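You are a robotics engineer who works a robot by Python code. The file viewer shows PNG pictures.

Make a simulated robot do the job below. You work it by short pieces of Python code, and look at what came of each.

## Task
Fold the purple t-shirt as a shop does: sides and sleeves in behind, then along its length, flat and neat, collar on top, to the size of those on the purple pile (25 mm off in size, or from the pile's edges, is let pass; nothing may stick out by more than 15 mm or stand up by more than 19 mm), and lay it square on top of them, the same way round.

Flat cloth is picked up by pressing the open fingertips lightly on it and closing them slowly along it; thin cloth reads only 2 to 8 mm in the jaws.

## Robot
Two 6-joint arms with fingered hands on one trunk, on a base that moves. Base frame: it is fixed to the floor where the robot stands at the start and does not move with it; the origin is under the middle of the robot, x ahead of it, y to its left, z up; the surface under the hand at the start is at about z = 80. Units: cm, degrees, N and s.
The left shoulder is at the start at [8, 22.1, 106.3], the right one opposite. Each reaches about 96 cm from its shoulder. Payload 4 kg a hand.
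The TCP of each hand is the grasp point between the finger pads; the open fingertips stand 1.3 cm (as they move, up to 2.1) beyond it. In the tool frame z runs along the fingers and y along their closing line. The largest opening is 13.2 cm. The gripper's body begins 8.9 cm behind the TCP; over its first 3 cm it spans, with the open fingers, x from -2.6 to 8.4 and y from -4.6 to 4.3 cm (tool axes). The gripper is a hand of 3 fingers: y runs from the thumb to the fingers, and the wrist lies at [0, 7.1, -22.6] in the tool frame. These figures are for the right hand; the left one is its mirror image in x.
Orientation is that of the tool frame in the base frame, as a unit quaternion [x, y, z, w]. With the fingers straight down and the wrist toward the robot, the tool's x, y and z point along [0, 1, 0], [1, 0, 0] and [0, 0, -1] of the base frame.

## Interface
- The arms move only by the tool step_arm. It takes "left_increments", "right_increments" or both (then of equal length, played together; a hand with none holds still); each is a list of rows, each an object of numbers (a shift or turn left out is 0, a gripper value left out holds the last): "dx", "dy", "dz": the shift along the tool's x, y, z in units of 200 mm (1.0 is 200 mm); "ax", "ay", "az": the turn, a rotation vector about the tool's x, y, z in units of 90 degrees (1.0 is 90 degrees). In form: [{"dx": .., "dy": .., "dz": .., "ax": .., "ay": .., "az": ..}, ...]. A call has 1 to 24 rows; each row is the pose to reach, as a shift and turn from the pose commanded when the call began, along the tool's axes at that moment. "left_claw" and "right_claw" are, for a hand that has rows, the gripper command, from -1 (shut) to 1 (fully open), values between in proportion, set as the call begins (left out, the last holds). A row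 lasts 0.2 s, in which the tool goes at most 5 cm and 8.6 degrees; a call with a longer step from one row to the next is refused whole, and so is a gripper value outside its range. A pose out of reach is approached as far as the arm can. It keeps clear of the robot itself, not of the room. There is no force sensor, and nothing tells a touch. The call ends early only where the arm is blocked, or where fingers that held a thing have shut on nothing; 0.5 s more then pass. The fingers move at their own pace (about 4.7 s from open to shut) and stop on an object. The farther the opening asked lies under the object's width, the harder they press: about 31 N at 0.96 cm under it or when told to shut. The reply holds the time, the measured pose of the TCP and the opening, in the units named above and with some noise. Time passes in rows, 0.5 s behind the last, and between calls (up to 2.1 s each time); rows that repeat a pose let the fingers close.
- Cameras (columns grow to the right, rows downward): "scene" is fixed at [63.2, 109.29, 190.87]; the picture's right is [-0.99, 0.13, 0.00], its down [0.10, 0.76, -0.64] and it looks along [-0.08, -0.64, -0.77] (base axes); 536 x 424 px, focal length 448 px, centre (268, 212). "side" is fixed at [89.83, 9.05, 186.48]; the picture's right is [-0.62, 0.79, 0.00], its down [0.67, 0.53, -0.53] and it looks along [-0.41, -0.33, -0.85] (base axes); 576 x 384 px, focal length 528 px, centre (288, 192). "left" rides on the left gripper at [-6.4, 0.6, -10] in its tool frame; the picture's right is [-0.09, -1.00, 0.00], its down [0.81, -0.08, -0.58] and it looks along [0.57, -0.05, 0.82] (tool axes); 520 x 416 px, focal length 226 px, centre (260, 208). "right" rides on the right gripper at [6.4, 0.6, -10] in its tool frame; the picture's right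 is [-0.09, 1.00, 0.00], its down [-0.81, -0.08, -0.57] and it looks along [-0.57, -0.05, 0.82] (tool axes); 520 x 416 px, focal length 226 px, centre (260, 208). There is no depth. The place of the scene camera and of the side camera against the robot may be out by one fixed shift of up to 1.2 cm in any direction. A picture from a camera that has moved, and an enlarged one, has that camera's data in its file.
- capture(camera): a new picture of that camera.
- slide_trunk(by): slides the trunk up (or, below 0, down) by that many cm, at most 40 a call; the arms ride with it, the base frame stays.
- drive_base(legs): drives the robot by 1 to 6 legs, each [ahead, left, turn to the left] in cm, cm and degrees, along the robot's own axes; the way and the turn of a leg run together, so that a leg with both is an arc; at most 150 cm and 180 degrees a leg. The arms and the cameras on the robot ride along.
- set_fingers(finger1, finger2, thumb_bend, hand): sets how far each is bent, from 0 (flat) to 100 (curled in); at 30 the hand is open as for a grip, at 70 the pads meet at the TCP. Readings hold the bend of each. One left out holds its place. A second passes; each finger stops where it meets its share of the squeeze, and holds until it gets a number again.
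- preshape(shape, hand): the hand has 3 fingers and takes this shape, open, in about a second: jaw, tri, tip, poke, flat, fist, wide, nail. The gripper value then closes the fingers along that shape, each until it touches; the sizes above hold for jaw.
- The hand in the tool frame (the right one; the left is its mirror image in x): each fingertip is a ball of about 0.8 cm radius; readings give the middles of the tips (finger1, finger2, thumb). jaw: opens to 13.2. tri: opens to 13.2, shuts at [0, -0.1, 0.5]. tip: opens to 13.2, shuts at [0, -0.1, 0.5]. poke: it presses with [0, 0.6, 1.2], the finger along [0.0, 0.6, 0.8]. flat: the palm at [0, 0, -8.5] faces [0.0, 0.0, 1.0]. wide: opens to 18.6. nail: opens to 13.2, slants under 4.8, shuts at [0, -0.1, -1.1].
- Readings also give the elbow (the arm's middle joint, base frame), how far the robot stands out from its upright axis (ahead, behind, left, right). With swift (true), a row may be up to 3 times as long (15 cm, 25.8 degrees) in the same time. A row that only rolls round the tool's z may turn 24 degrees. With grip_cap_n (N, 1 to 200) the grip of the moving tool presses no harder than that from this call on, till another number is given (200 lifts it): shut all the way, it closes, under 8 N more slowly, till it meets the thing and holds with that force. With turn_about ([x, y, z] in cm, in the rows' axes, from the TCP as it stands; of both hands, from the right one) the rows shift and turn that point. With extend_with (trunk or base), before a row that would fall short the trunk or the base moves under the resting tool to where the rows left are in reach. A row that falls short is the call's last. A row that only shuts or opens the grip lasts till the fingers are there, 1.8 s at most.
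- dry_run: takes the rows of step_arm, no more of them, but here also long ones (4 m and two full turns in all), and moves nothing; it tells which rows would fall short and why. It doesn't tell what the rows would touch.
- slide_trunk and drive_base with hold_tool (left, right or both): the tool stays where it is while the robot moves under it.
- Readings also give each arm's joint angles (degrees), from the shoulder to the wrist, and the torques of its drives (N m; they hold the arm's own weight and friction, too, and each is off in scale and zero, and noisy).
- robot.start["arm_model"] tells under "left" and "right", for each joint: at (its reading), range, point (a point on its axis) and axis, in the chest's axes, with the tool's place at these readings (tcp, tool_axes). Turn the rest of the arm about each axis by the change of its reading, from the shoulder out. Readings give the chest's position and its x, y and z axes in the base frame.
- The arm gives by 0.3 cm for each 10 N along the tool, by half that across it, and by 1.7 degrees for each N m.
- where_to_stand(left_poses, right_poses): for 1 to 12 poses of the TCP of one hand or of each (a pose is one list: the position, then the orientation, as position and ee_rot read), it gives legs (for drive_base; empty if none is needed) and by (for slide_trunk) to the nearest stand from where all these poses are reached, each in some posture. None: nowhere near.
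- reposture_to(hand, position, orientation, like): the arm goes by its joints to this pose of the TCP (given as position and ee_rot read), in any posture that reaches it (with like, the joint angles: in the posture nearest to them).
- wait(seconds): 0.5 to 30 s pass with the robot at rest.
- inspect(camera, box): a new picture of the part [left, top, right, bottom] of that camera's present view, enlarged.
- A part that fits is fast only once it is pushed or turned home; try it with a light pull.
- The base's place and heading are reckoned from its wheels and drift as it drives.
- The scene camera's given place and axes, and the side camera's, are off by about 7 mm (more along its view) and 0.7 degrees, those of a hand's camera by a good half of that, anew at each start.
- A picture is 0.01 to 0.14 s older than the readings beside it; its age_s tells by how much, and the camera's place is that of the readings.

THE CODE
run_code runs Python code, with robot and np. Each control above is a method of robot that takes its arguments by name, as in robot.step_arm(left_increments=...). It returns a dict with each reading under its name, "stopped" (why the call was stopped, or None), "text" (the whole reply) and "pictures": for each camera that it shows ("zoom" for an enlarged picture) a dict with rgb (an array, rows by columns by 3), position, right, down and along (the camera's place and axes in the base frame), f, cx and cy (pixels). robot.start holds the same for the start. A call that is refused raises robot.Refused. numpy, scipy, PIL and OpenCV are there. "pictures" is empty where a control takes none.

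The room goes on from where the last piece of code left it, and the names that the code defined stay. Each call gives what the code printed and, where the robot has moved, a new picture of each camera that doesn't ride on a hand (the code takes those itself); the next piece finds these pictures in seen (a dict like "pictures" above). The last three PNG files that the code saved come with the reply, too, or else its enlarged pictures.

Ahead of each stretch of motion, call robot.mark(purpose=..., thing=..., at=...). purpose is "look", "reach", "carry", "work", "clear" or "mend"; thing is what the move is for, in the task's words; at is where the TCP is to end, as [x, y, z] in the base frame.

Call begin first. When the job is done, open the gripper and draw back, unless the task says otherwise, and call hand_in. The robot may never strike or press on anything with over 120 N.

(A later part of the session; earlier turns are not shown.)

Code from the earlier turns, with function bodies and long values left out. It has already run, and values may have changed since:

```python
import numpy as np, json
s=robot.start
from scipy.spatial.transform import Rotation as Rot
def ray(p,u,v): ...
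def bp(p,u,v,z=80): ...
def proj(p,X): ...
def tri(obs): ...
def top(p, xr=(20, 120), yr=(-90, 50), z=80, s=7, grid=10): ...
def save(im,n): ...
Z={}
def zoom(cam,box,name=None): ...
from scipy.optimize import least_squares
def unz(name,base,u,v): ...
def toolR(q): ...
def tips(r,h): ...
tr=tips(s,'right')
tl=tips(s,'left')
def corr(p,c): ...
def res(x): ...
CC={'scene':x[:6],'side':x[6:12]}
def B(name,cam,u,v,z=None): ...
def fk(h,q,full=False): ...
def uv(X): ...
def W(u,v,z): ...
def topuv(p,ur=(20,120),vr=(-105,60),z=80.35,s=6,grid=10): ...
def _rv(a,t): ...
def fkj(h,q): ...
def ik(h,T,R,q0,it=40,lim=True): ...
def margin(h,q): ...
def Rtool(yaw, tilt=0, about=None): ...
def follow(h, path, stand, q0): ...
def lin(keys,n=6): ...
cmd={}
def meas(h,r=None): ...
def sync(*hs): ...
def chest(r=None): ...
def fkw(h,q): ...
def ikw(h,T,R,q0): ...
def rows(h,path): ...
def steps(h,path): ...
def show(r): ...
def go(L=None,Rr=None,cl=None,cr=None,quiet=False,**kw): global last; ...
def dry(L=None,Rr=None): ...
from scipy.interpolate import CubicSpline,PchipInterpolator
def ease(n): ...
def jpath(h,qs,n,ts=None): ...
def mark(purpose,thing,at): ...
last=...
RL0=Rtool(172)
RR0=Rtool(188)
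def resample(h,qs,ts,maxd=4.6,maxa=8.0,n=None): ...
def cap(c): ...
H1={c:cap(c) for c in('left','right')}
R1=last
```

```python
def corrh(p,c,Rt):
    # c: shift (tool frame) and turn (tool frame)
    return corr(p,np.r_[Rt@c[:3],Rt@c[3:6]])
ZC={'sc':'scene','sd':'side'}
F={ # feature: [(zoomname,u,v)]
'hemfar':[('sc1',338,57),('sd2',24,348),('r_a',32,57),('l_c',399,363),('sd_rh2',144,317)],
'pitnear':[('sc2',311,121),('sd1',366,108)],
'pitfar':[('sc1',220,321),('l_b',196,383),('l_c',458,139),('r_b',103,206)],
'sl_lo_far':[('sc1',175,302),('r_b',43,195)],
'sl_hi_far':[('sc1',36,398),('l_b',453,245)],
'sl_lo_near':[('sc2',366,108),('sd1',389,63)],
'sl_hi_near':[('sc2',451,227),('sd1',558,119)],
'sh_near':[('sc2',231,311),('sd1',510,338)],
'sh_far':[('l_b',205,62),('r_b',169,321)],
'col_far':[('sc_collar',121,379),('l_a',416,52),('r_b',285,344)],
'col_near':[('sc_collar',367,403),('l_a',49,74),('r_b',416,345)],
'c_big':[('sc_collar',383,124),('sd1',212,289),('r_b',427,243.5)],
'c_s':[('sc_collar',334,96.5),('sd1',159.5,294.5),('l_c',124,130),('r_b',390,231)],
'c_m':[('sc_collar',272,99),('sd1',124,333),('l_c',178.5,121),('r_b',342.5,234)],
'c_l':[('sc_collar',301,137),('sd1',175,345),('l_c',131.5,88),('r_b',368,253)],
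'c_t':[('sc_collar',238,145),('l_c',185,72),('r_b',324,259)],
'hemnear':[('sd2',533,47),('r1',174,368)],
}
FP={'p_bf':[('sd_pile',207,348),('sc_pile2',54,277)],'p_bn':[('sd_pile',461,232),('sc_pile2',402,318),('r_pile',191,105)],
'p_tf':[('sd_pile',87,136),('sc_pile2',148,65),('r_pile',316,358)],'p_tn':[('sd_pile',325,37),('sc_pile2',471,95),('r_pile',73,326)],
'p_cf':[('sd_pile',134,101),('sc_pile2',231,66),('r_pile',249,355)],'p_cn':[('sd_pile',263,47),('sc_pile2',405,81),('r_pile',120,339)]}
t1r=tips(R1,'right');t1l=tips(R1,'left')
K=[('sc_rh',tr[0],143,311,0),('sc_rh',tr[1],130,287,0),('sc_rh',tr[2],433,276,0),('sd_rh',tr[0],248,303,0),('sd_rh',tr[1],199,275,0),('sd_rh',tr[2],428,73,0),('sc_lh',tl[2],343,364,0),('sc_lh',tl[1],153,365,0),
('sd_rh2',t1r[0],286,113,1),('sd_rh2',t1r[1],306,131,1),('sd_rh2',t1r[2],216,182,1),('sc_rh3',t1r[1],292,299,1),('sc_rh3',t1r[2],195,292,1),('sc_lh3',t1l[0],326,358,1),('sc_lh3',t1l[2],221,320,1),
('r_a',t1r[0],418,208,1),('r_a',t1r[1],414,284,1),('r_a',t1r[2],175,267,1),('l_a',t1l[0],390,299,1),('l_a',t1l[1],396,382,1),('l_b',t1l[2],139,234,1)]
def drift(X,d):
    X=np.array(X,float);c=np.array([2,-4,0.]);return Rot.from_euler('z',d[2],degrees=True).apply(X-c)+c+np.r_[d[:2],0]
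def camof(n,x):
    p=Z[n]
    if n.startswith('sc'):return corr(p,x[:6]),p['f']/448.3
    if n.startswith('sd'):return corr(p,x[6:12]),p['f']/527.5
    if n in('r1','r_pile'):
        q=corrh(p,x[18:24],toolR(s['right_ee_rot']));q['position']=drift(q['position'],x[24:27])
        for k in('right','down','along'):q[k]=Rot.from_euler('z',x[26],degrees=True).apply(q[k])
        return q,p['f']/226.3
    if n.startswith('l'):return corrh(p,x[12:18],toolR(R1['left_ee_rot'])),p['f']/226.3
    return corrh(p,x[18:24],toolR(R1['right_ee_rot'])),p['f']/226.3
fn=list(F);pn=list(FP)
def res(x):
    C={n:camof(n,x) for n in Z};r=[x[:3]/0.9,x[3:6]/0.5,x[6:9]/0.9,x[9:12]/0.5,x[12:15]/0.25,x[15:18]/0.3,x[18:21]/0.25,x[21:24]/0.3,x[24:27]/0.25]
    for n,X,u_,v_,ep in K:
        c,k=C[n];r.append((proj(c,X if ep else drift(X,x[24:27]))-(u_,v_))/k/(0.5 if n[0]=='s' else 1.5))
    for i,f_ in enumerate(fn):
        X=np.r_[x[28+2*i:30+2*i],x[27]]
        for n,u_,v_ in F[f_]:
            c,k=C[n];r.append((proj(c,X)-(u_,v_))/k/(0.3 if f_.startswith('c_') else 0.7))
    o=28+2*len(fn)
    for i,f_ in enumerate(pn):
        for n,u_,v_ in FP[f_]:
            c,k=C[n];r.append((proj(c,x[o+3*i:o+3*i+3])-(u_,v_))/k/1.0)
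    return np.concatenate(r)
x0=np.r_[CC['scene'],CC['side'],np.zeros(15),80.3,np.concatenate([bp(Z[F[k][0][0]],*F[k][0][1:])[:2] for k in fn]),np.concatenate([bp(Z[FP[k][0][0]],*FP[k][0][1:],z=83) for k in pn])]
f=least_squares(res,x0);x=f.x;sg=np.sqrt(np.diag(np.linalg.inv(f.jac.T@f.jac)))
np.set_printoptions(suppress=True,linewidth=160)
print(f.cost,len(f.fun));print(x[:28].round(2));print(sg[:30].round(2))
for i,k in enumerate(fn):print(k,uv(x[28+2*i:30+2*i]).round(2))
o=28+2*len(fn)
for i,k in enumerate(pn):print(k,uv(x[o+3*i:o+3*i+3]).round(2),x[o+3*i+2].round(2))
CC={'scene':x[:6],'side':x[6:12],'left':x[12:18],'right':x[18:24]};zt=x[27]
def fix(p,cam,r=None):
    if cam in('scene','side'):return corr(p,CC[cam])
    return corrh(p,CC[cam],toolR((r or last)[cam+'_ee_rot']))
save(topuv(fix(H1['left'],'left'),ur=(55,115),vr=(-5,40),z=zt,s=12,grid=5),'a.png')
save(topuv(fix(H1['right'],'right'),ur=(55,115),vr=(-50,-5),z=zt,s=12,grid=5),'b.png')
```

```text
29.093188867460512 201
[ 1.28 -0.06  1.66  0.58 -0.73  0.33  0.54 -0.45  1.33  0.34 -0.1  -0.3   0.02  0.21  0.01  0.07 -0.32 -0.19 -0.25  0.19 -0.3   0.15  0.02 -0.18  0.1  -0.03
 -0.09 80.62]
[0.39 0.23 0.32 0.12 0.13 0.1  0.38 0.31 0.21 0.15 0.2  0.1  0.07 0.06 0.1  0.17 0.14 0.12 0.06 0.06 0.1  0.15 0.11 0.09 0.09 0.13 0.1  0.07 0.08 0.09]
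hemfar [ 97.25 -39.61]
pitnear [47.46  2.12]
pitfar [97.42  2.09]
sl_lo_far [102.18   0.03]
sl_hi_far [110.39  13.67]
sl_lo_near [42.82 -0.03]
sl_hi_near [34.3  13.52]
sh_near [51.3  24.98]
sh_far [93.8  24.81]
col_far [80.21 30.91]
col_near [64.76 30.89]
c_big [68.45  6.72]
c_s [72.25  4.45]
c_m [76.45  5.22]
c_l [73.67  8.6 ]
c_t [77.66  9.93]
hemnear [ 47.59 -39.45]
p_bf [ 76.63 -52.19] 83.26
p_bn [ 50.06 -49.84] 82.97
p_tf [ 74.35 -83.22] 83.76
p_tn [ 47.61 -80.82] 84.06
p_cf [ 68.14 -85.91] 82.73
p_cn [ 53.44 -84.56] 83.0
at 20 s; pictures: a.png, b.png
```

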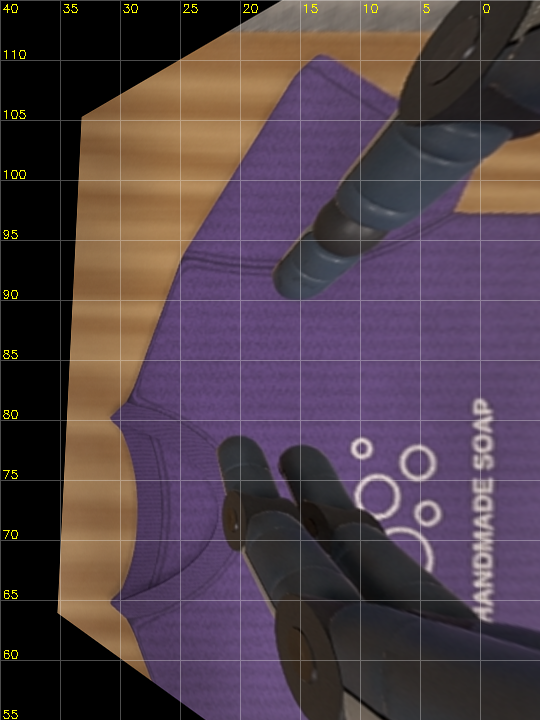

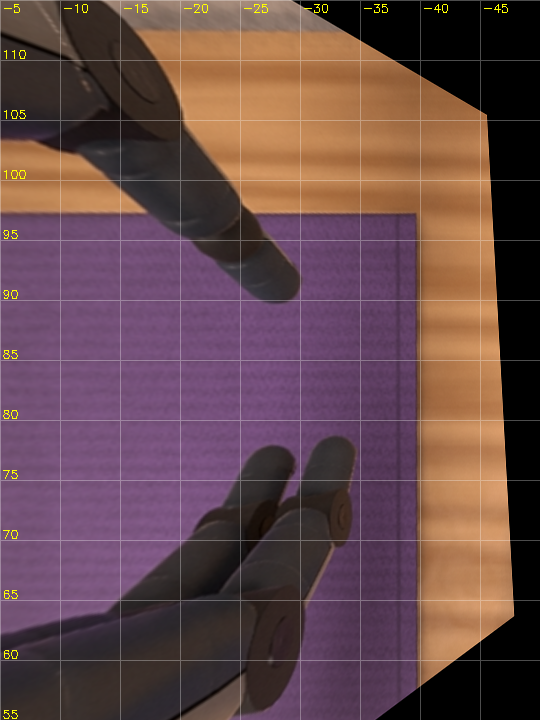

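```python
from scipy.spatial.transform import Slerp
def line(h,T,R=None,n=8,e=True):
    T0,R0=cmd[h];R=R0 if R is None else R
    sl=Slerp([0,1],Rot.from_matrix([R0,R]));ts=ease(n) if e else np.arange(1,n+1)/n
    return [(T0*(1-t)+np.array(T,float)*t,sl(min(t,1)).as_matrix()) for t in ts]
PL=np.array([85.85,25.0,0]);PR=np.array([85.85,-36.6,0])
r=go(L=line('left',PL+[0,0,82.3],RL0,8),Rr=line('right',PR+[0,0,82.3],RR0,8))
r=go(L=line('left',PL+[0,0,81.8],RL0,2),Rr=line('right',PR+[0,0,81.8],RR0,2))
def hands(n='c.png'):
    H={c:cap(c) for c in('left','right')};save(np.hstack([H['left']['rgb'],H['right']['rgb']]),n);return H
H=hands()
```

```text
t 22.5 stopped None chest [  6.4  -7.  126.2] [3.79, -8.3, -14.8]
left [85.88 24.95 82.29] err [ 0.03 -0.05 -0.01] 0.3 gap 5.02 bend [55.0, 55.0, 55.0] tips [[-1.27, 3.34, 0.46], [1.14, 3.21, 0.56], [-0.03, -3.39, 0.41]] 
   q [9.5, 49.8, 0.0, 47.0, 12.8, -58.7, 159.7] tq [0.09, 23.46, -0.13, 6.6, 0.15, 0.48, 0.02]
right [ 85.8  -36.74  82.33] err [-0.05 -0.14  0.03] 0.4 gap 4.99 bend [55.0, 55.0, 55.0] tips [[1.15, 3.23, 0.57], [-1.11, 3.32, 0.47], [-0.03, -3.43, 0.47]] 
   q [7.6, 49.1, 0.0, 48.4, 11.9, -59.2, 161.6] tq [0.45, 20.49, -0.12, 5.89, 0.1, 0.53, 0.07]
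t 23.4 stopped None chest [  6.4  -7.  126.2] [3.79, -8.3, -14.8]
left [85.88 24.95 81.76] err [ 0.03 -0.05 -0.04] 0.3 gap 5.02 bend [55.0, 55.0, 55.0] tips [[-1.27, 3.34, 0.46], [1.14, 3.21, 0.56], [-0.03, -3.39, 0.41]] 
   q [9.5, 49.8, 0.0, 46.0, 12.9, -57.8, 159.5] tq [-0.01, 23.93, 0.27, 6.67, 0.17, 0.58, -0.02]
right [ 85.82 -36.73  81.82] err [-0.03 -0.13  0.02] 0.4 gap 4.99 bend [55.0, 55.0, 55.0] tips [[1.15, 3.23, 0.57], [-1.11, 3.32, 0.47], [-0.03, -3.43, 0.47]] 
   q [7.6, 49.2, 0.0, 47.3, 12.0, -58.3, 161.4] tq [-0.29, 19.95, 0.2, 5.47, 0.02, 0.43, 0.13]
at 23 s; pictures: scene, side, c.png
```

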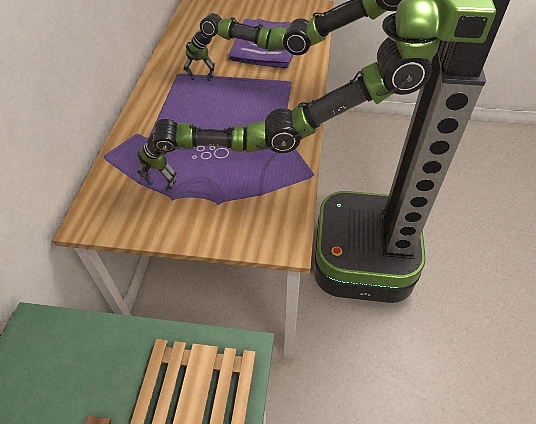

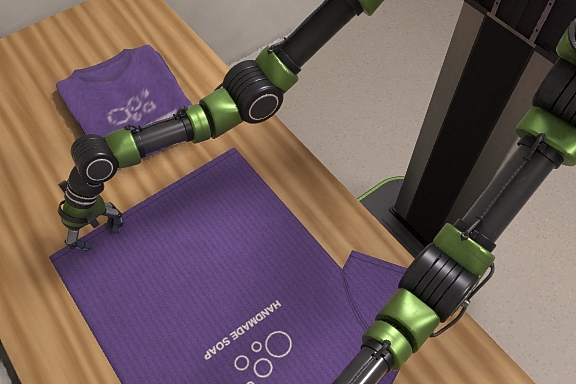

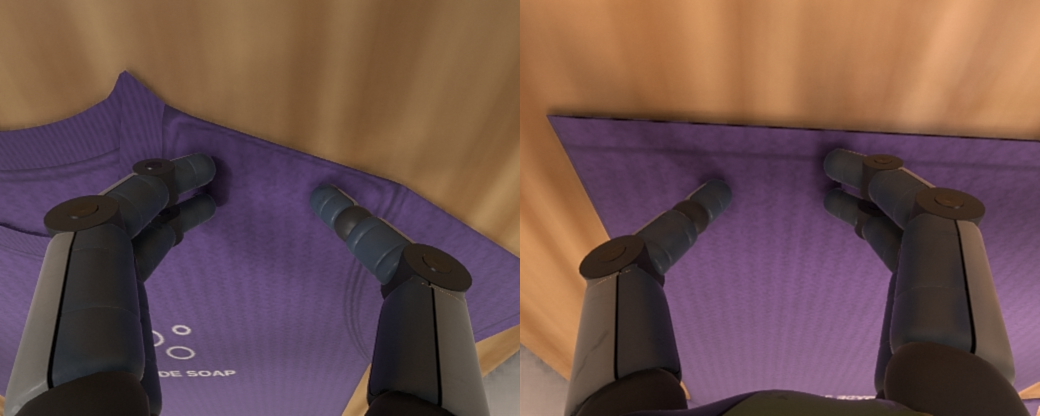

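```python
r=go(L=line('left',PL+[0,0,81.4],RL0,2),Rr=line('right',PR+[0,0,81.4],RR0,2))
p=zoom('right',[170,100,370,260],'a');p=zoom('left',[160,90,360,250],'b')
```

```text
t 24.4 stopped None chest [  6.3  -7.  126.2] [3.79, -8.3, -14.8]
left [85.91 24.96 81.63] err [ 0.06 -0.04  0.23] 0.3 gap 5.04 bend [55.0, 55.0, 55.0] tips [[-1.27, 3.34, 0.46], [1.14, 3.21, 0.56], [-0.03, -3.39, 0.41]] 
   q [9.5, 50.1, 0.0, 45.2, 13.0, -57.2, 159.4] tq [0.12, 21.75, -0.01, 5.3, 0.06, 0.39, 0.03]
right [ 85.8  -36.73  81.56] err [-0.05 -0.13  0.16] 0.4 gap 4.99 bend [55.0, 55.0, 55.0] tips [[1.15, 3.23, 0.57], [-1.11, 3.32, 0.47], [-0.03, -3.43, 0.47]] 
   q [7.6, 49.4, 0.0, 46.5, 12.1, -57.6, 161.3] tq [1.01, 19.06, 0.45, 4.58, -0.11, 0.52, 0.0]
at 24 s; pictures: scene, side, a.png, b.png
```

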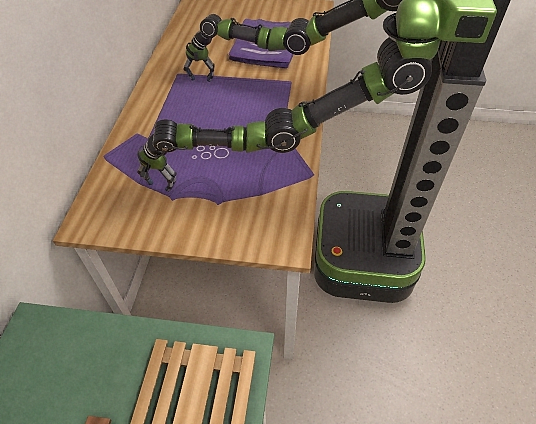

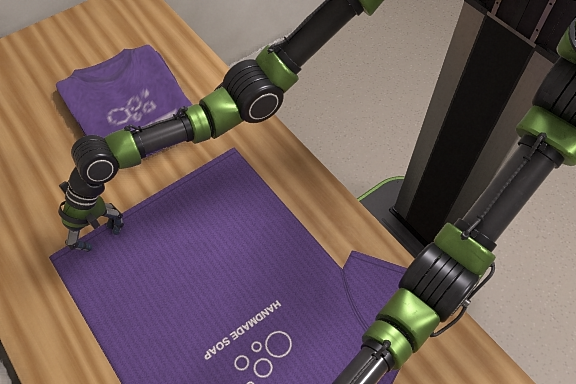

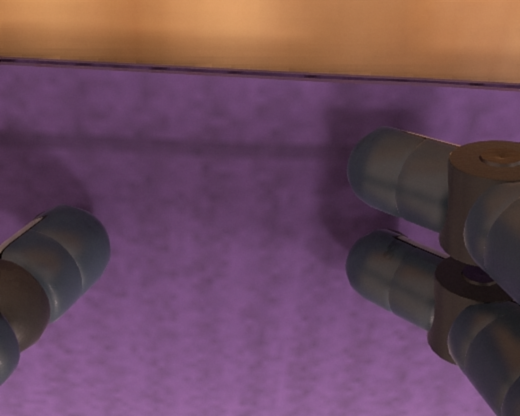

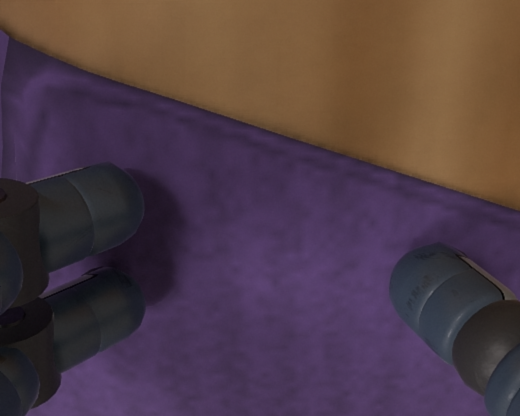

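```python
def hold(h,n): return [cmd[h]]*n
r=go(L=hold('left',2),Rr=hold('right',2),cl=-1,cr=-1)
H=hands()
p=zoom('right',[170,90,370,250],'a');p=zoom('left',[160,90,360,250],'b')
```

```text
t 27.9 stopped None chest [  6.3  -7.  126.2] [3.79, -8.3, -14.8]
left [85.96 24.92 81.66] err [ 0.11 -0.08  0.26] 0.2 gap 0.0 bend [70.0, 70.0, 70.0] tips [[-1.26, 0.69, 0.53], [1.23, 0.82, 0.57], [0.0, -0.84, 0.48]] 
   q [9.5, 50.1, 0.0, 45.2, 13.0, -57.1, 159.4] tq [0.9, 19.98, 0.16, 5.36, -0.11, 0.24, 0.0]
right [ 85.83 -36.74  81.59] err [-0.02 -0.14  0.19] 0.4 gap 0.0 bend [71.0, 70.0, 70.0] tips [[1.18, 0.66, 0.55], [-1.15, 0.93, 0.48], [0.0, -0.62, 0.25]] 
   q [7.6, 49.4, 0.0, 46.5, 12.1, -57.6, 161.3] tq [1.19, 17.6, 0.24, 5.67, -0.05, 0.35, 0.06]
at 28 s; pictures: scene, side, c.png, a.png, b.png
```

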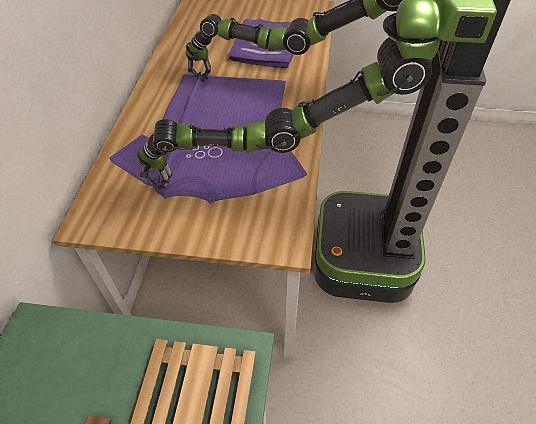

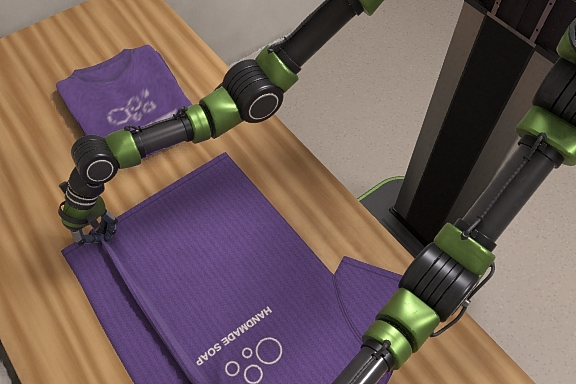

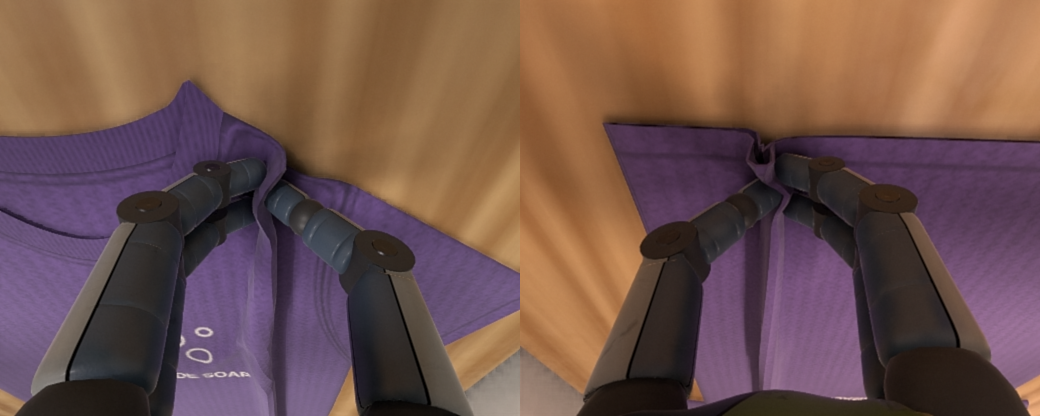

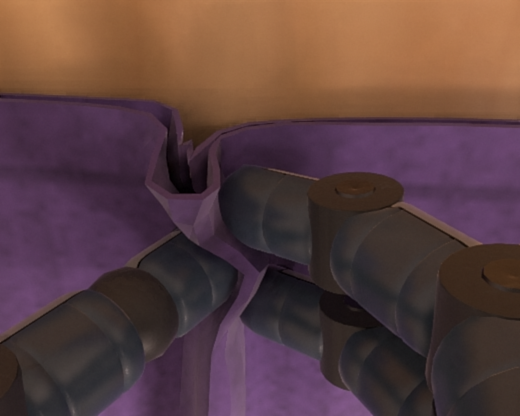

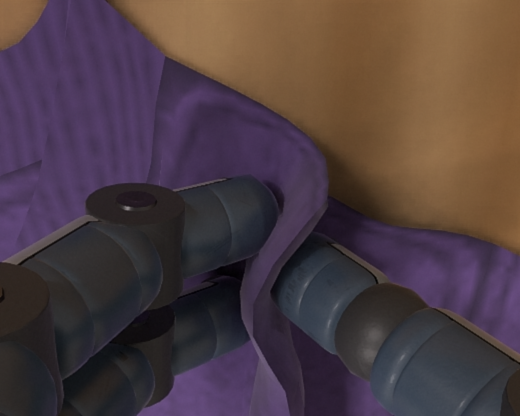

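```python
mark('work','purple t-shirt: turn it over and fold the first side',(50,-36.6,82))
def both(u,z,tilt,spread=0,n=8,e=True,yl=172,yr=188):
    return dict(L=line('left',(u,25.0+spread,z),Rtool(yl,tilt),n,e),Rr=line('right',(u,-36.6-spread,z),Rtool(yr,tilt),n,e))
r=go(**both(88,96,10,0.1,10))
H=hands()
p=zoom('right',[170,90,370,250],'a');p=zoom('left',[160,90,360,250],'b')
```

```text
t 30.5 stopped None chest [  6.4  -7.  126.2] [3.79, -8.3, -14.8]
left [88.05 24.98 95.88] err [ 0.05 -0.12 -0.12] 0.4 gap 0.0 bend [70.0, 70.0, 70.0] tips [[-1.26, 0.69, 0.53], [1.23, 0.82, 0.57], [0.0, -0.84, 0.48]] 
   q [9.9, 51.0, 0.0, 65.2, 13.4, -68.1, 162.4] tq [0.76, 25.02, 0.09, 6.9, -0.04, 0.77, -0.08]
right [ 87.93 -36.79  96.07] err [-0.07 -0.09  0.07] 0.3 gap 0.0 bend [71.0, 70.0, 70.0] tips [[1.18, 0.66, 0.55], [-1.21, 0.79, 0.53], [0.01, -0.48, 0.45]] 
   q [7.8, 50.4, 0.0, 66.7, 12.0, -68.6, 164.0] tq [0.89, 19.88, -0.31, 6.73, -0.15, 0.58, 0.17]
at 31 s; pictures: scene, side, c.png, a.png, b.png
```

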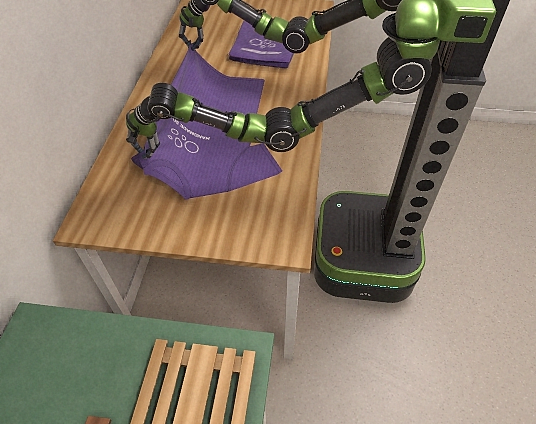

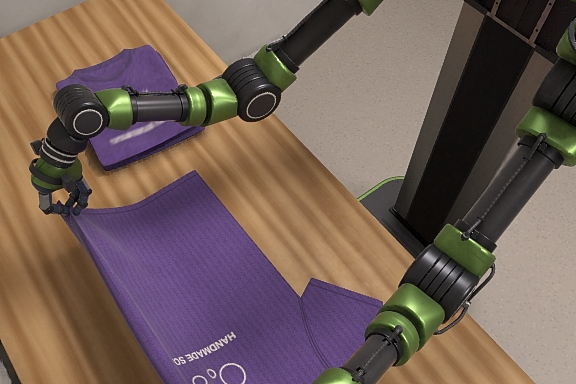

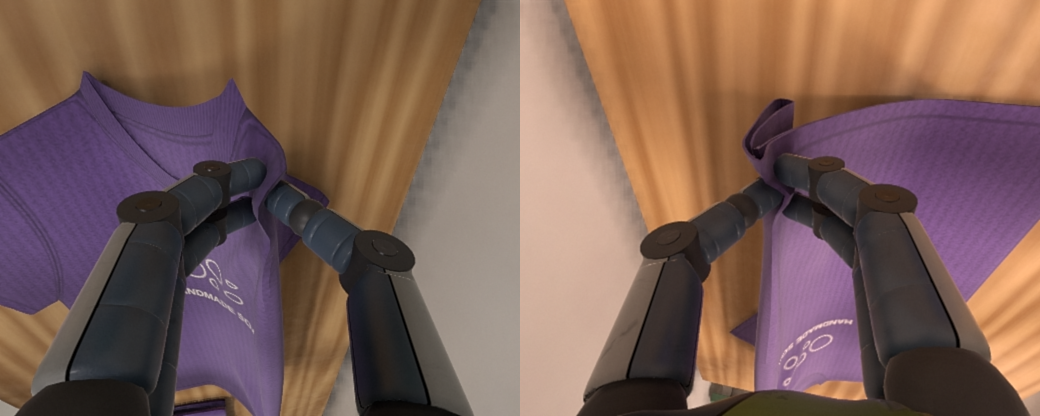

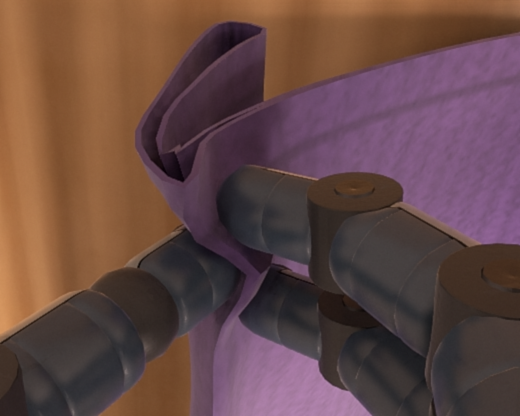

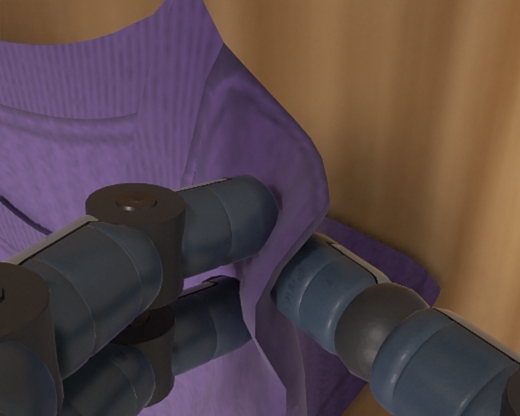

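```python
b=both(102,133.5,52,0.2,22)
print(steps('left',b['L']));r=dry(**b)
if 'every row is in reach' in r['text']:
    r=go(**b)
    H=hands()
```

```text
(np.float64(2.270572593809151), np.float64(2.382419233658904))
every row is in reach
left fingertips at the last pose, as now bent (base frame): [[105.4, -0.4, 132.8], [104.6, -2.6, 132.4], [105.9, -2.0, 133.9]]
right fingertips at the last pose, as now bent (base frame): [[88.9, -62.9, 132.8], [89.3, -60.5, 132.5], [89.8, -61.7, 133.7]]
t 36.5 stopped None chest [  6.5  -7.  126.2] [3.79, -8.3, -14.8]
left [102.14  25.06 133.4 ] err [ 0.14 -0.14 -0.1 ] 0.1 gap 0.0 bend [71.0, 70.0, 70.0] tips [[-1.26, 0.69, 0.53], [1.23, 0.82, 0.57], [0.0, -0.84, 0.48]] 
   q [9.6, 79.8, 0.0, 49.7, 23.3, -39.8, 156.0] tq [1.33, 28.25, 0.35, 6.68, 0.0, 1.19, -0.05]
right [101.9  -36.97 133.52] err [-0.1  -0.17  0.02] 0.2 gap 0.0 bend [71.0, 70.0, 70.0] tips [[1.18, 0.66, 0.55], [-1.21, 0.79, 0.53], [0.01, -0.48, 0.45]] 
   q [7.7, 79.0, 0.0, 51.8, 20.0, -40.5, 158.7] tq [1.45, 23.52, 0.01, 6.2, -0.15, 1.18, 0.0]
at 37 s; pictures: scene, side, c.png
```

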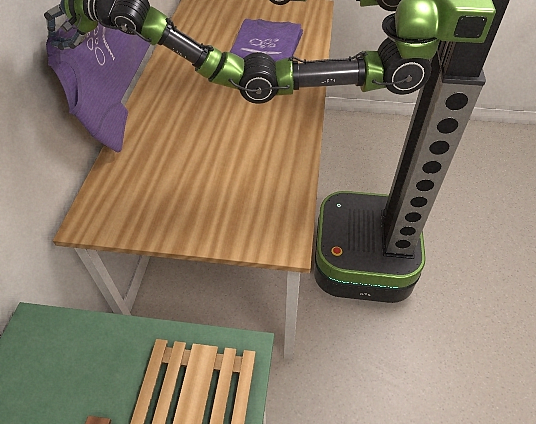

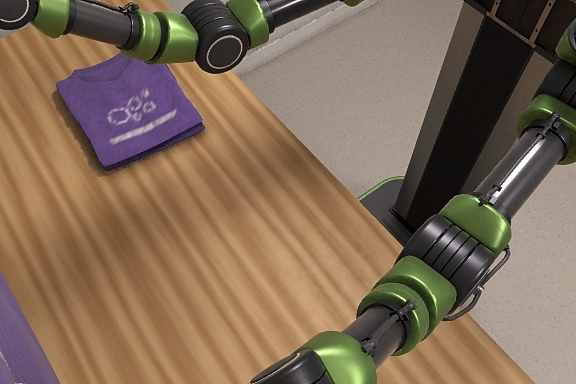

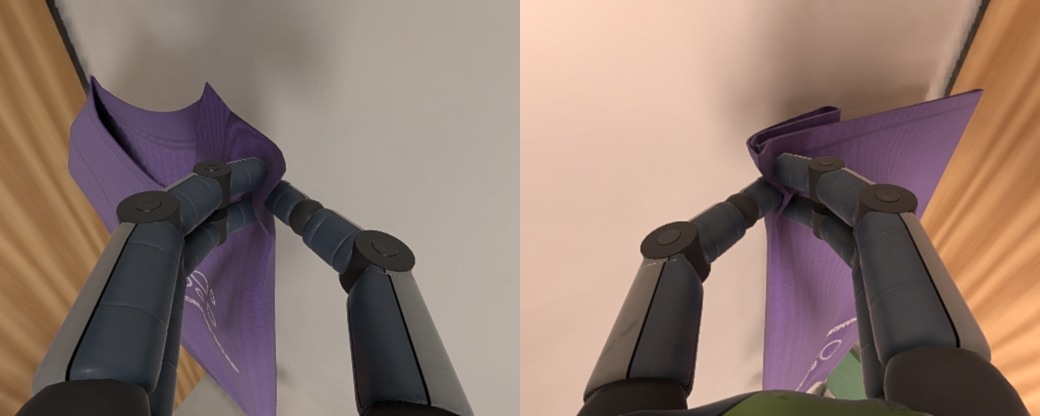

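```python
p=zoom('scene',[20,0,220,158],'a')
p=zoom('scene',[70,100,160,171],'b')
pf=fix(p,'scene')
for z in(80.4,82,84,86): print(z,uv(bp(fix(seen['scene'],'scene'),119,152,z)).round(1))
```

```text
80.4 [105.7  10.5]
82 [104.7  12.1]
84 [103.4  14.1]
86 [102.2  16.1]
at 37 s; pictures: a.png, b.png
```

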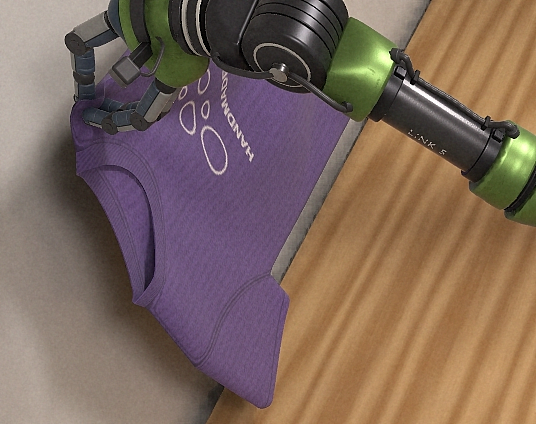

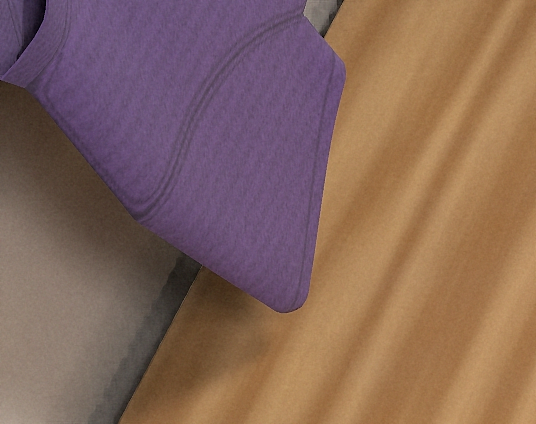

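```python
def spl(keys,n,e=True):
    k=np.array(keys,float);d=np.r_[0,np.cumsum(np.linalg.norm(np.diff(k[:,:2],axis=0),axis=1))]
    f=PchipInterpolator(d/d[-1],k);return [f(t) for t in (ease(n) if e else np.arange(1,n+1)/n)]
def bothp(ks,sp=0.2): return dict(L=[(np.array([k[0],25+sp,k[1]]),Rtool(172,k[2])) for k in ks],Rr=[(np.array([k[0],-36.6-sp,k[1]]),Rtool(188,k[2])) for k in ks])
k1=spl([(102,133.5,52),(100,130.2,50),(92,124.8,46),(82,116.5,41)],14)
k2=spl([(82,116.5,41),(68,102,33),(57,89,25),(51.3,82.3,20)],20)
r=dry(**bothp(k1[1::2]+k2[1::2]))
if 'every row is in reach' in r['text']:
    r=go(**bothp(k1))
    H=hands();p=zoom('scene',[70,50,270,208],'a')
```

```text
every row is in reach
left fingertips at the last pose, as now bent (base frame): [[56.0, 12.6, 81.7], [55.0, 10.5, 81.5], [56.9, 10.9, 82.2]]
right fingertips at the last pose, as now bent (base frame): [[39.6, -49.9, 81.7], [39.8, -47.5, 81.5], [40.8, -48.8, 82.1]]
t 40.7 stopped None chest [  6.3  -7.  126.2] [3.79, -8.3, -14.8]
left [ 82.05  25.08 116.45] err [ 0.05 -0.12 -0.05] 0.2 gap 0.0 bend [70.0, 70.0, 70.0] tips [[-1.26, 0.69, 0.53], [1.23, 0.82, 0.57], [0.0, -0.84, 0.48]] 
   q [13.0, 43.2, 0.0, 106.7, 18.9, -70.5, 165.2] tq [0.8, 21.28, 0.13, 4.4, -0.19, 1.21, -0.05]
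right [ 81.85 -36.94 116.56] err [-0.15 -0.14  0.06] 0.2 gap 0.0 bend [71.0, 70.0, 70.0] tips [[1.18, 0.66, 0.55], [-1.21, 0.79, 0.53], [0.01, -0.48, 0.45]] 
   q [10.5, 42.6, 0.0, 108.1, 16.5, -70.5, 166.5] tq [1.13, 17.56, -0.01, 4.13, -0.16, 1.09, 0.0]
at 42 s; pictures: scene, side, c.png, a.png
```

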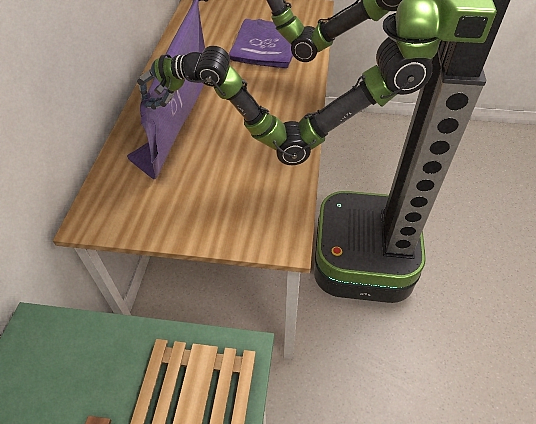

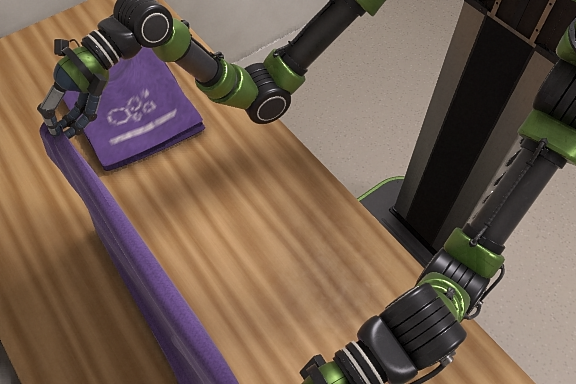

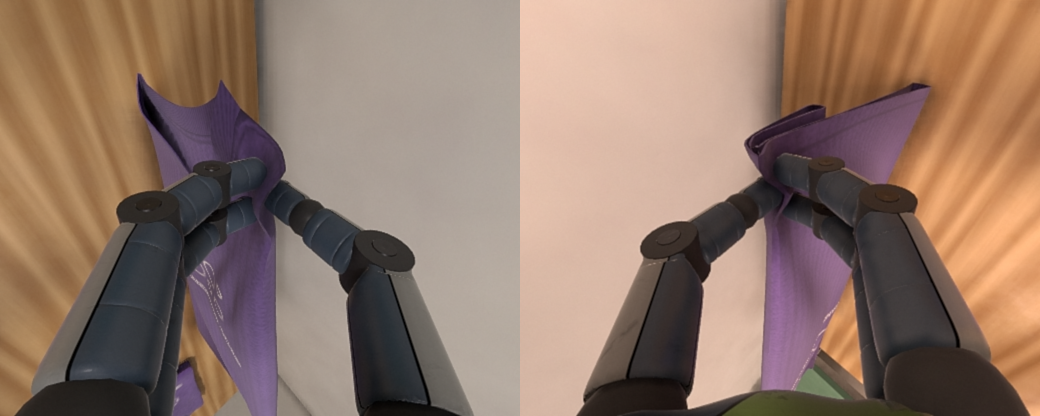

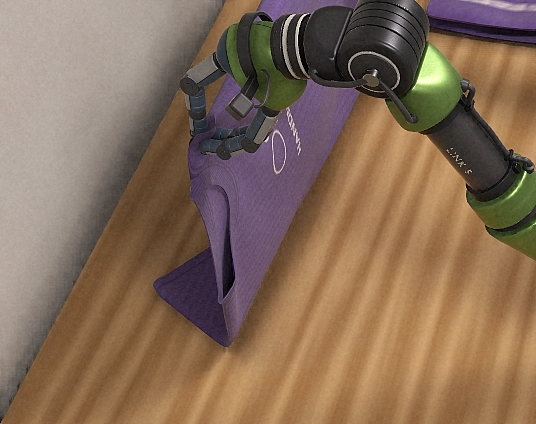

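```python
print(uv(bp(fix(Z['a'],'scene'),154,287,80.5)))
r=go(**bothp(k2))
H=hands();p=zoom('scene',[90,50,310,224],'a')
```

```text
[101.69441976  12.72420275]
t 46.9 stopped None chest [  6.   -7.  126.2] [3.79, -8.3, -14.8]
left [51.3  25.1  82.38] err [ 0.   -0.1   0.08] 0.3 gap 0.0 bend [70.0, 70.0, 71.0] tips [[-1.26, 0.69, 0.53], [1.23, 0.82, 0.57], [0.03, -0.78, 0.48]] 
   q [25.4, -15.9, 0.0, 132.9, 29.6, -64.7, 146.1] tq [0.37, 3.78, 0.01, 6.99, 0.13, 0.7, -0.06]
right [ 51.24 -36.87  82.35] err [-0.06 -0.07  0.05] 0.2 gap 0.0 bend [71.0, 70.0, 70.0] tips [[1.18, 0.66, 0.55], [-1.21, 0.79, 0.53], [0.01, -0.48, 0.45]] 
   q [20.9, -17.3, 0.0, 134.0, 26.3, -62.5, 149.8] tq [0.39, 2.6, 0.24, 4.9, -0.07, 0.66, 0.06]
at 47 s; pictures: scene, side, c.png, a.png
```

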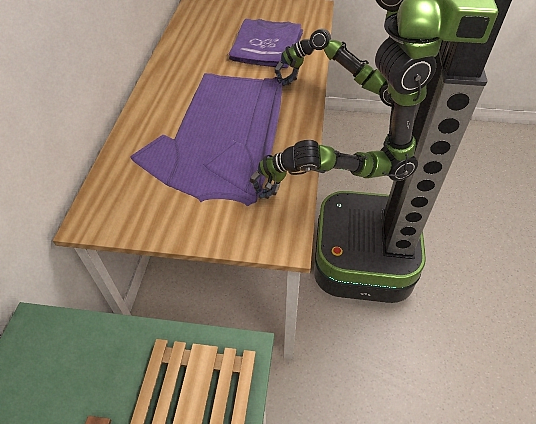

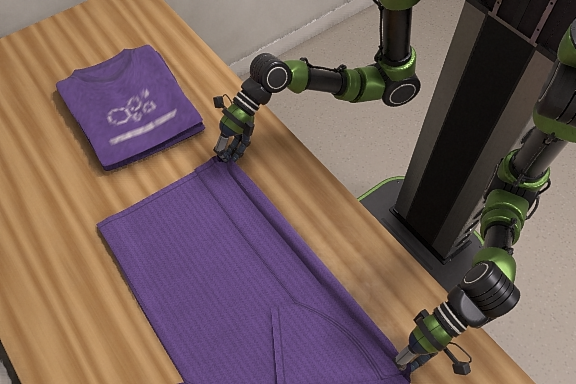

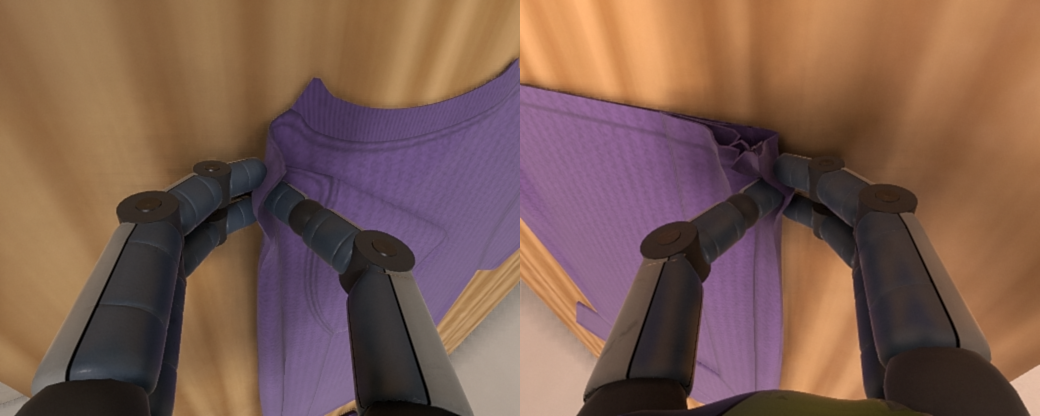

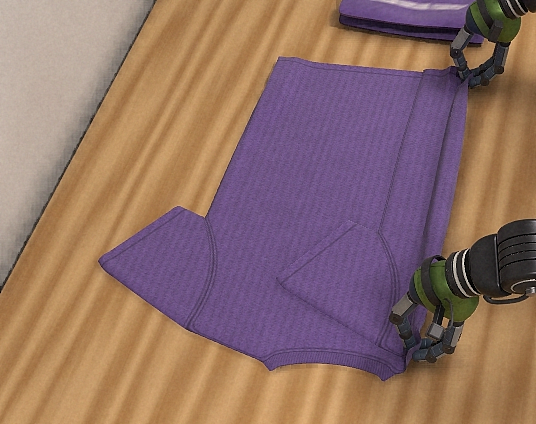

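```python
save(topuv(fix(Z['a'],'scene'),ur=(40,110),vr=(-50,40),z=80.7,s=11,grid=5),'c.png')
p=zoom('side',[80,190,200,290],'a')
p=zoom('side',[170,130,290,230],'b')
```

```text
at 47 s; pictures: c.png, a.png, b.png
```

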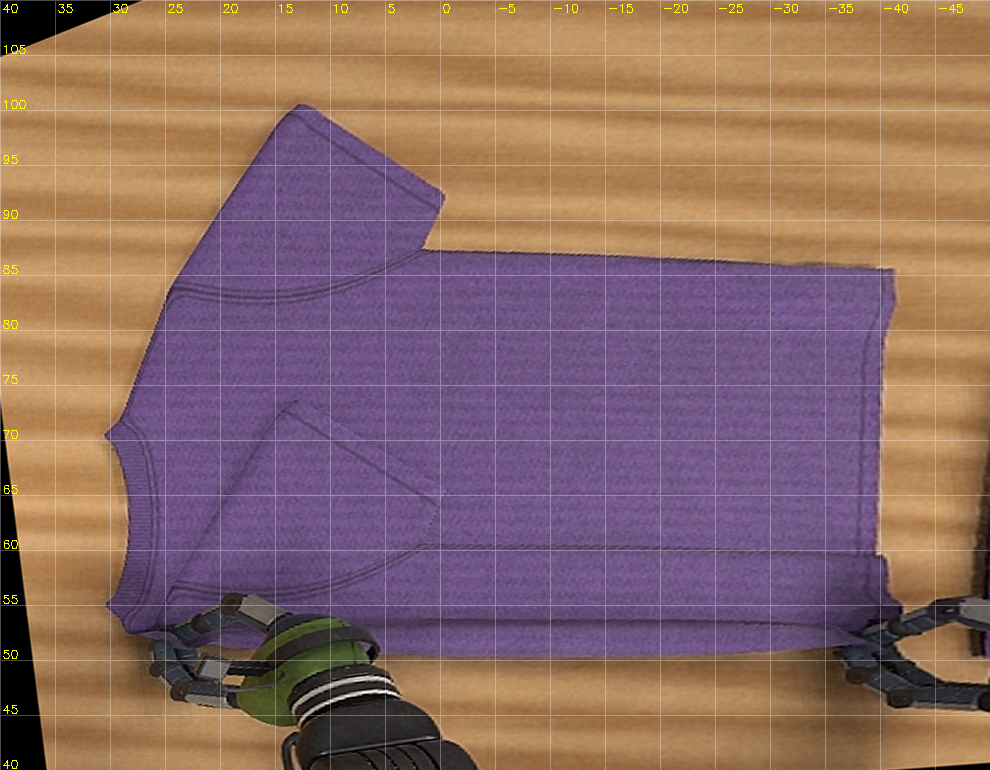

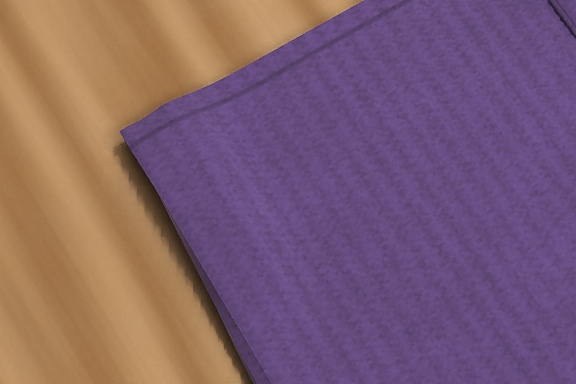

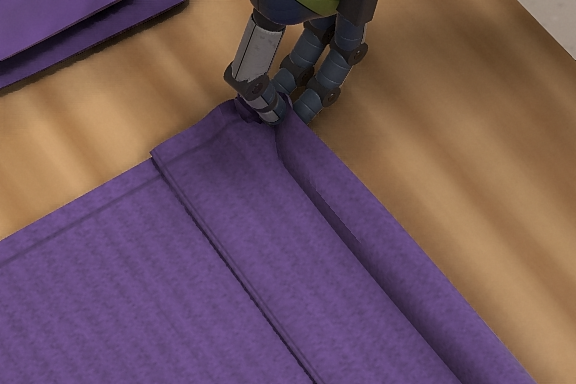

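```python
mark('clear','purple t-shirt, first fold',(52,-36.8,93))
ks=spl([(51.3,82.3,20),(51.0,82.9,19)],6,e=False)+spl([(51.0,82.9,19),(49.8,86,16),(52,93,10)],8)
r=go(**bothp(ks),cl=-0.3,cr=-0.3)
H=hands();p=zoom('scene',[90,50,310,224],'a')
save(topuv(fix(Z['a'],'scene'),ur=(40,110),vr=(-50,40),z=80.7,s=11,grid=5),'b.png')
```

```text
t 50.4 stopped None chest [  6.   -7.  126.2] [3.78, -8.3, -14.8]
left [51.96 25.09 93.03] err [-0.04 -0.11  0.03] 0.2 gap 4.76 bend [56.0, 56.0, 56.0] tips [[-1.17, 3.11, 0.54], [1.29, 3.19, 0.55], [0.03, -3.16, 0.39]] 
   q [22.0, 3.1, 0.0, 140.2, 21.6, -96.7, 161.5] tq [0.8, 9.39, 0.08, 4.65, 0.27, 0.76, -0.01]
right [ 51.91 -36.92  93.07] err [-0.09 -0.12  0.07] 0.4 gap 4.63 bend [56.0, 56.0, 56.0] tips [[1.17, 3.16, 0.46], [-1.22, 3.14, 0.45], [-0.03, -3.17, 0.41]] 
   q [17.9, 1.8, 0.0, 141.6, 18.8, -95.6, 163.5] tq [0.4, 6.47, -0.1, 4.22, 0.08, 0.66, 0.14]
at 50 s; pictures: scene, side, c.png, a.png, b.png
```

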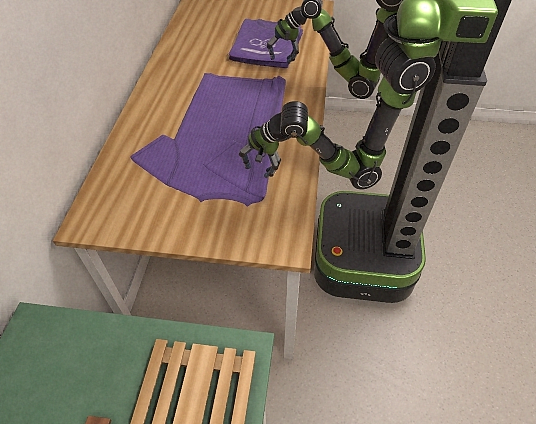

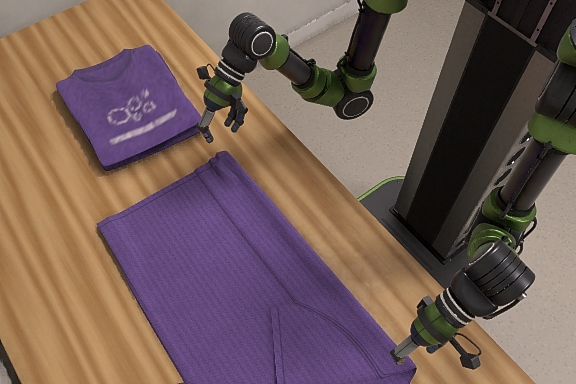

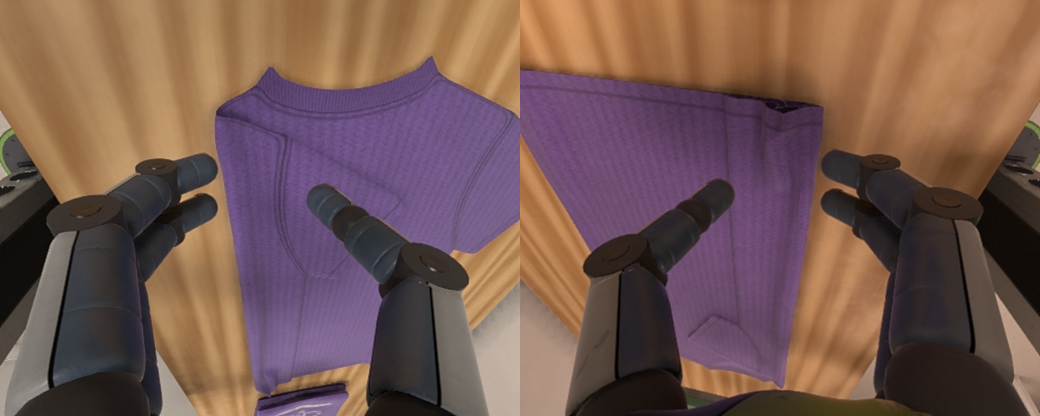

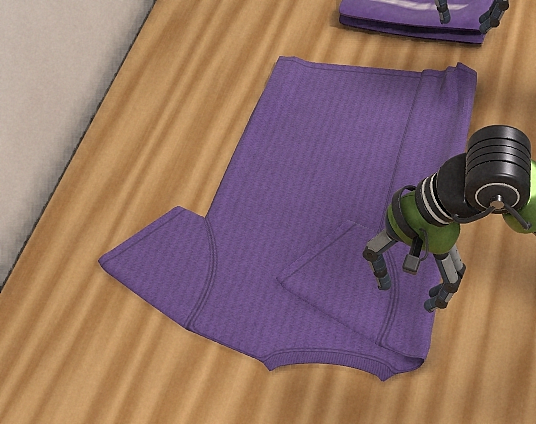

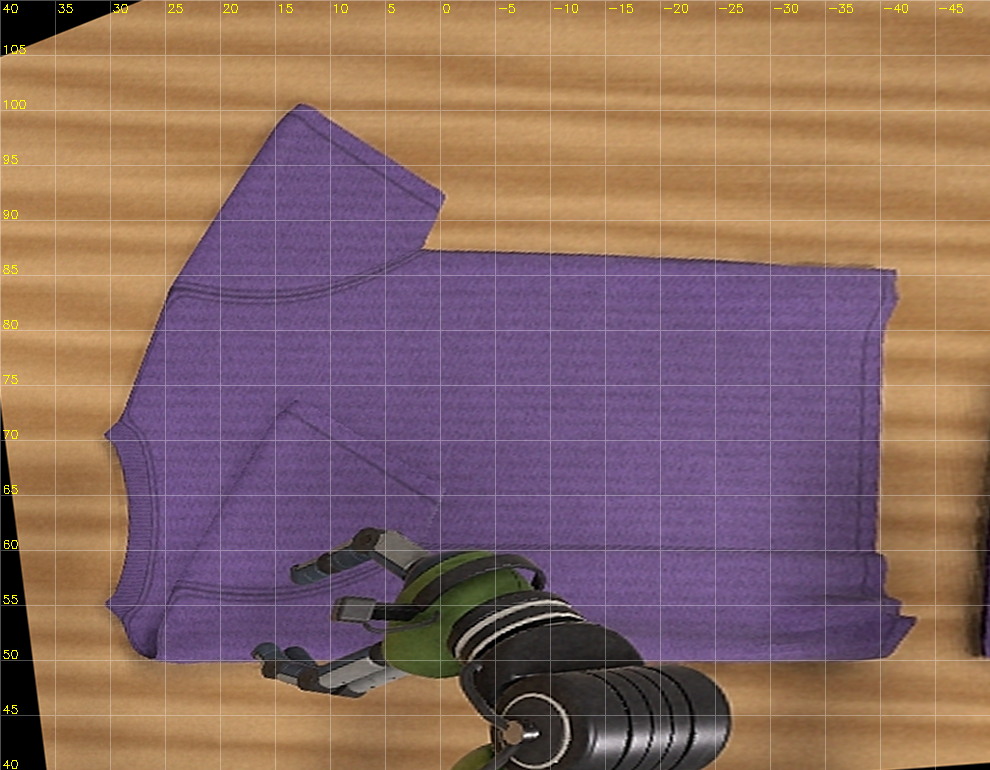

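```python
R2=last
p=zoom('right',[190,70,330,182],'r_h');p=zoom('side',[185,135,275,195],'sd_h');p=zoom('left',[200,50,340,162],'l_s')
```

```text
at 50 s; pictures: r_h.png, sd_h.png, l_s.png
```

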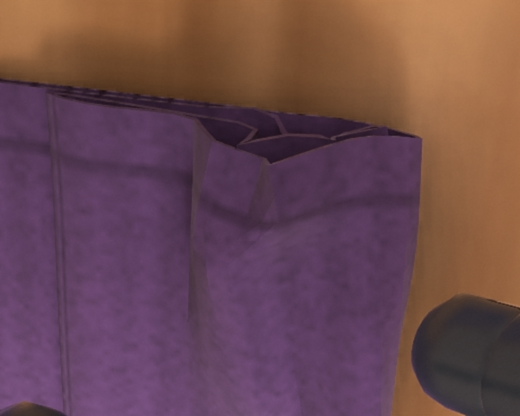

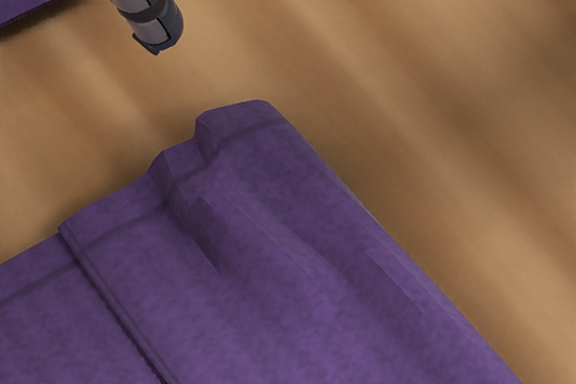

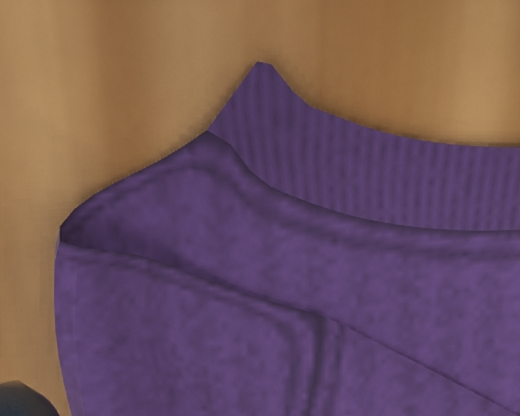

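```python
p=zoom('scene',[190,55,300,142],'sc_h');p=zoom('left',[240,330,360,416],'l_h');p=zoom('side',[85,195,175,255],'sd_h2')
```

```text
at 50 s; pictures: sc_h.png, l_h.png, sd_h2.png
```

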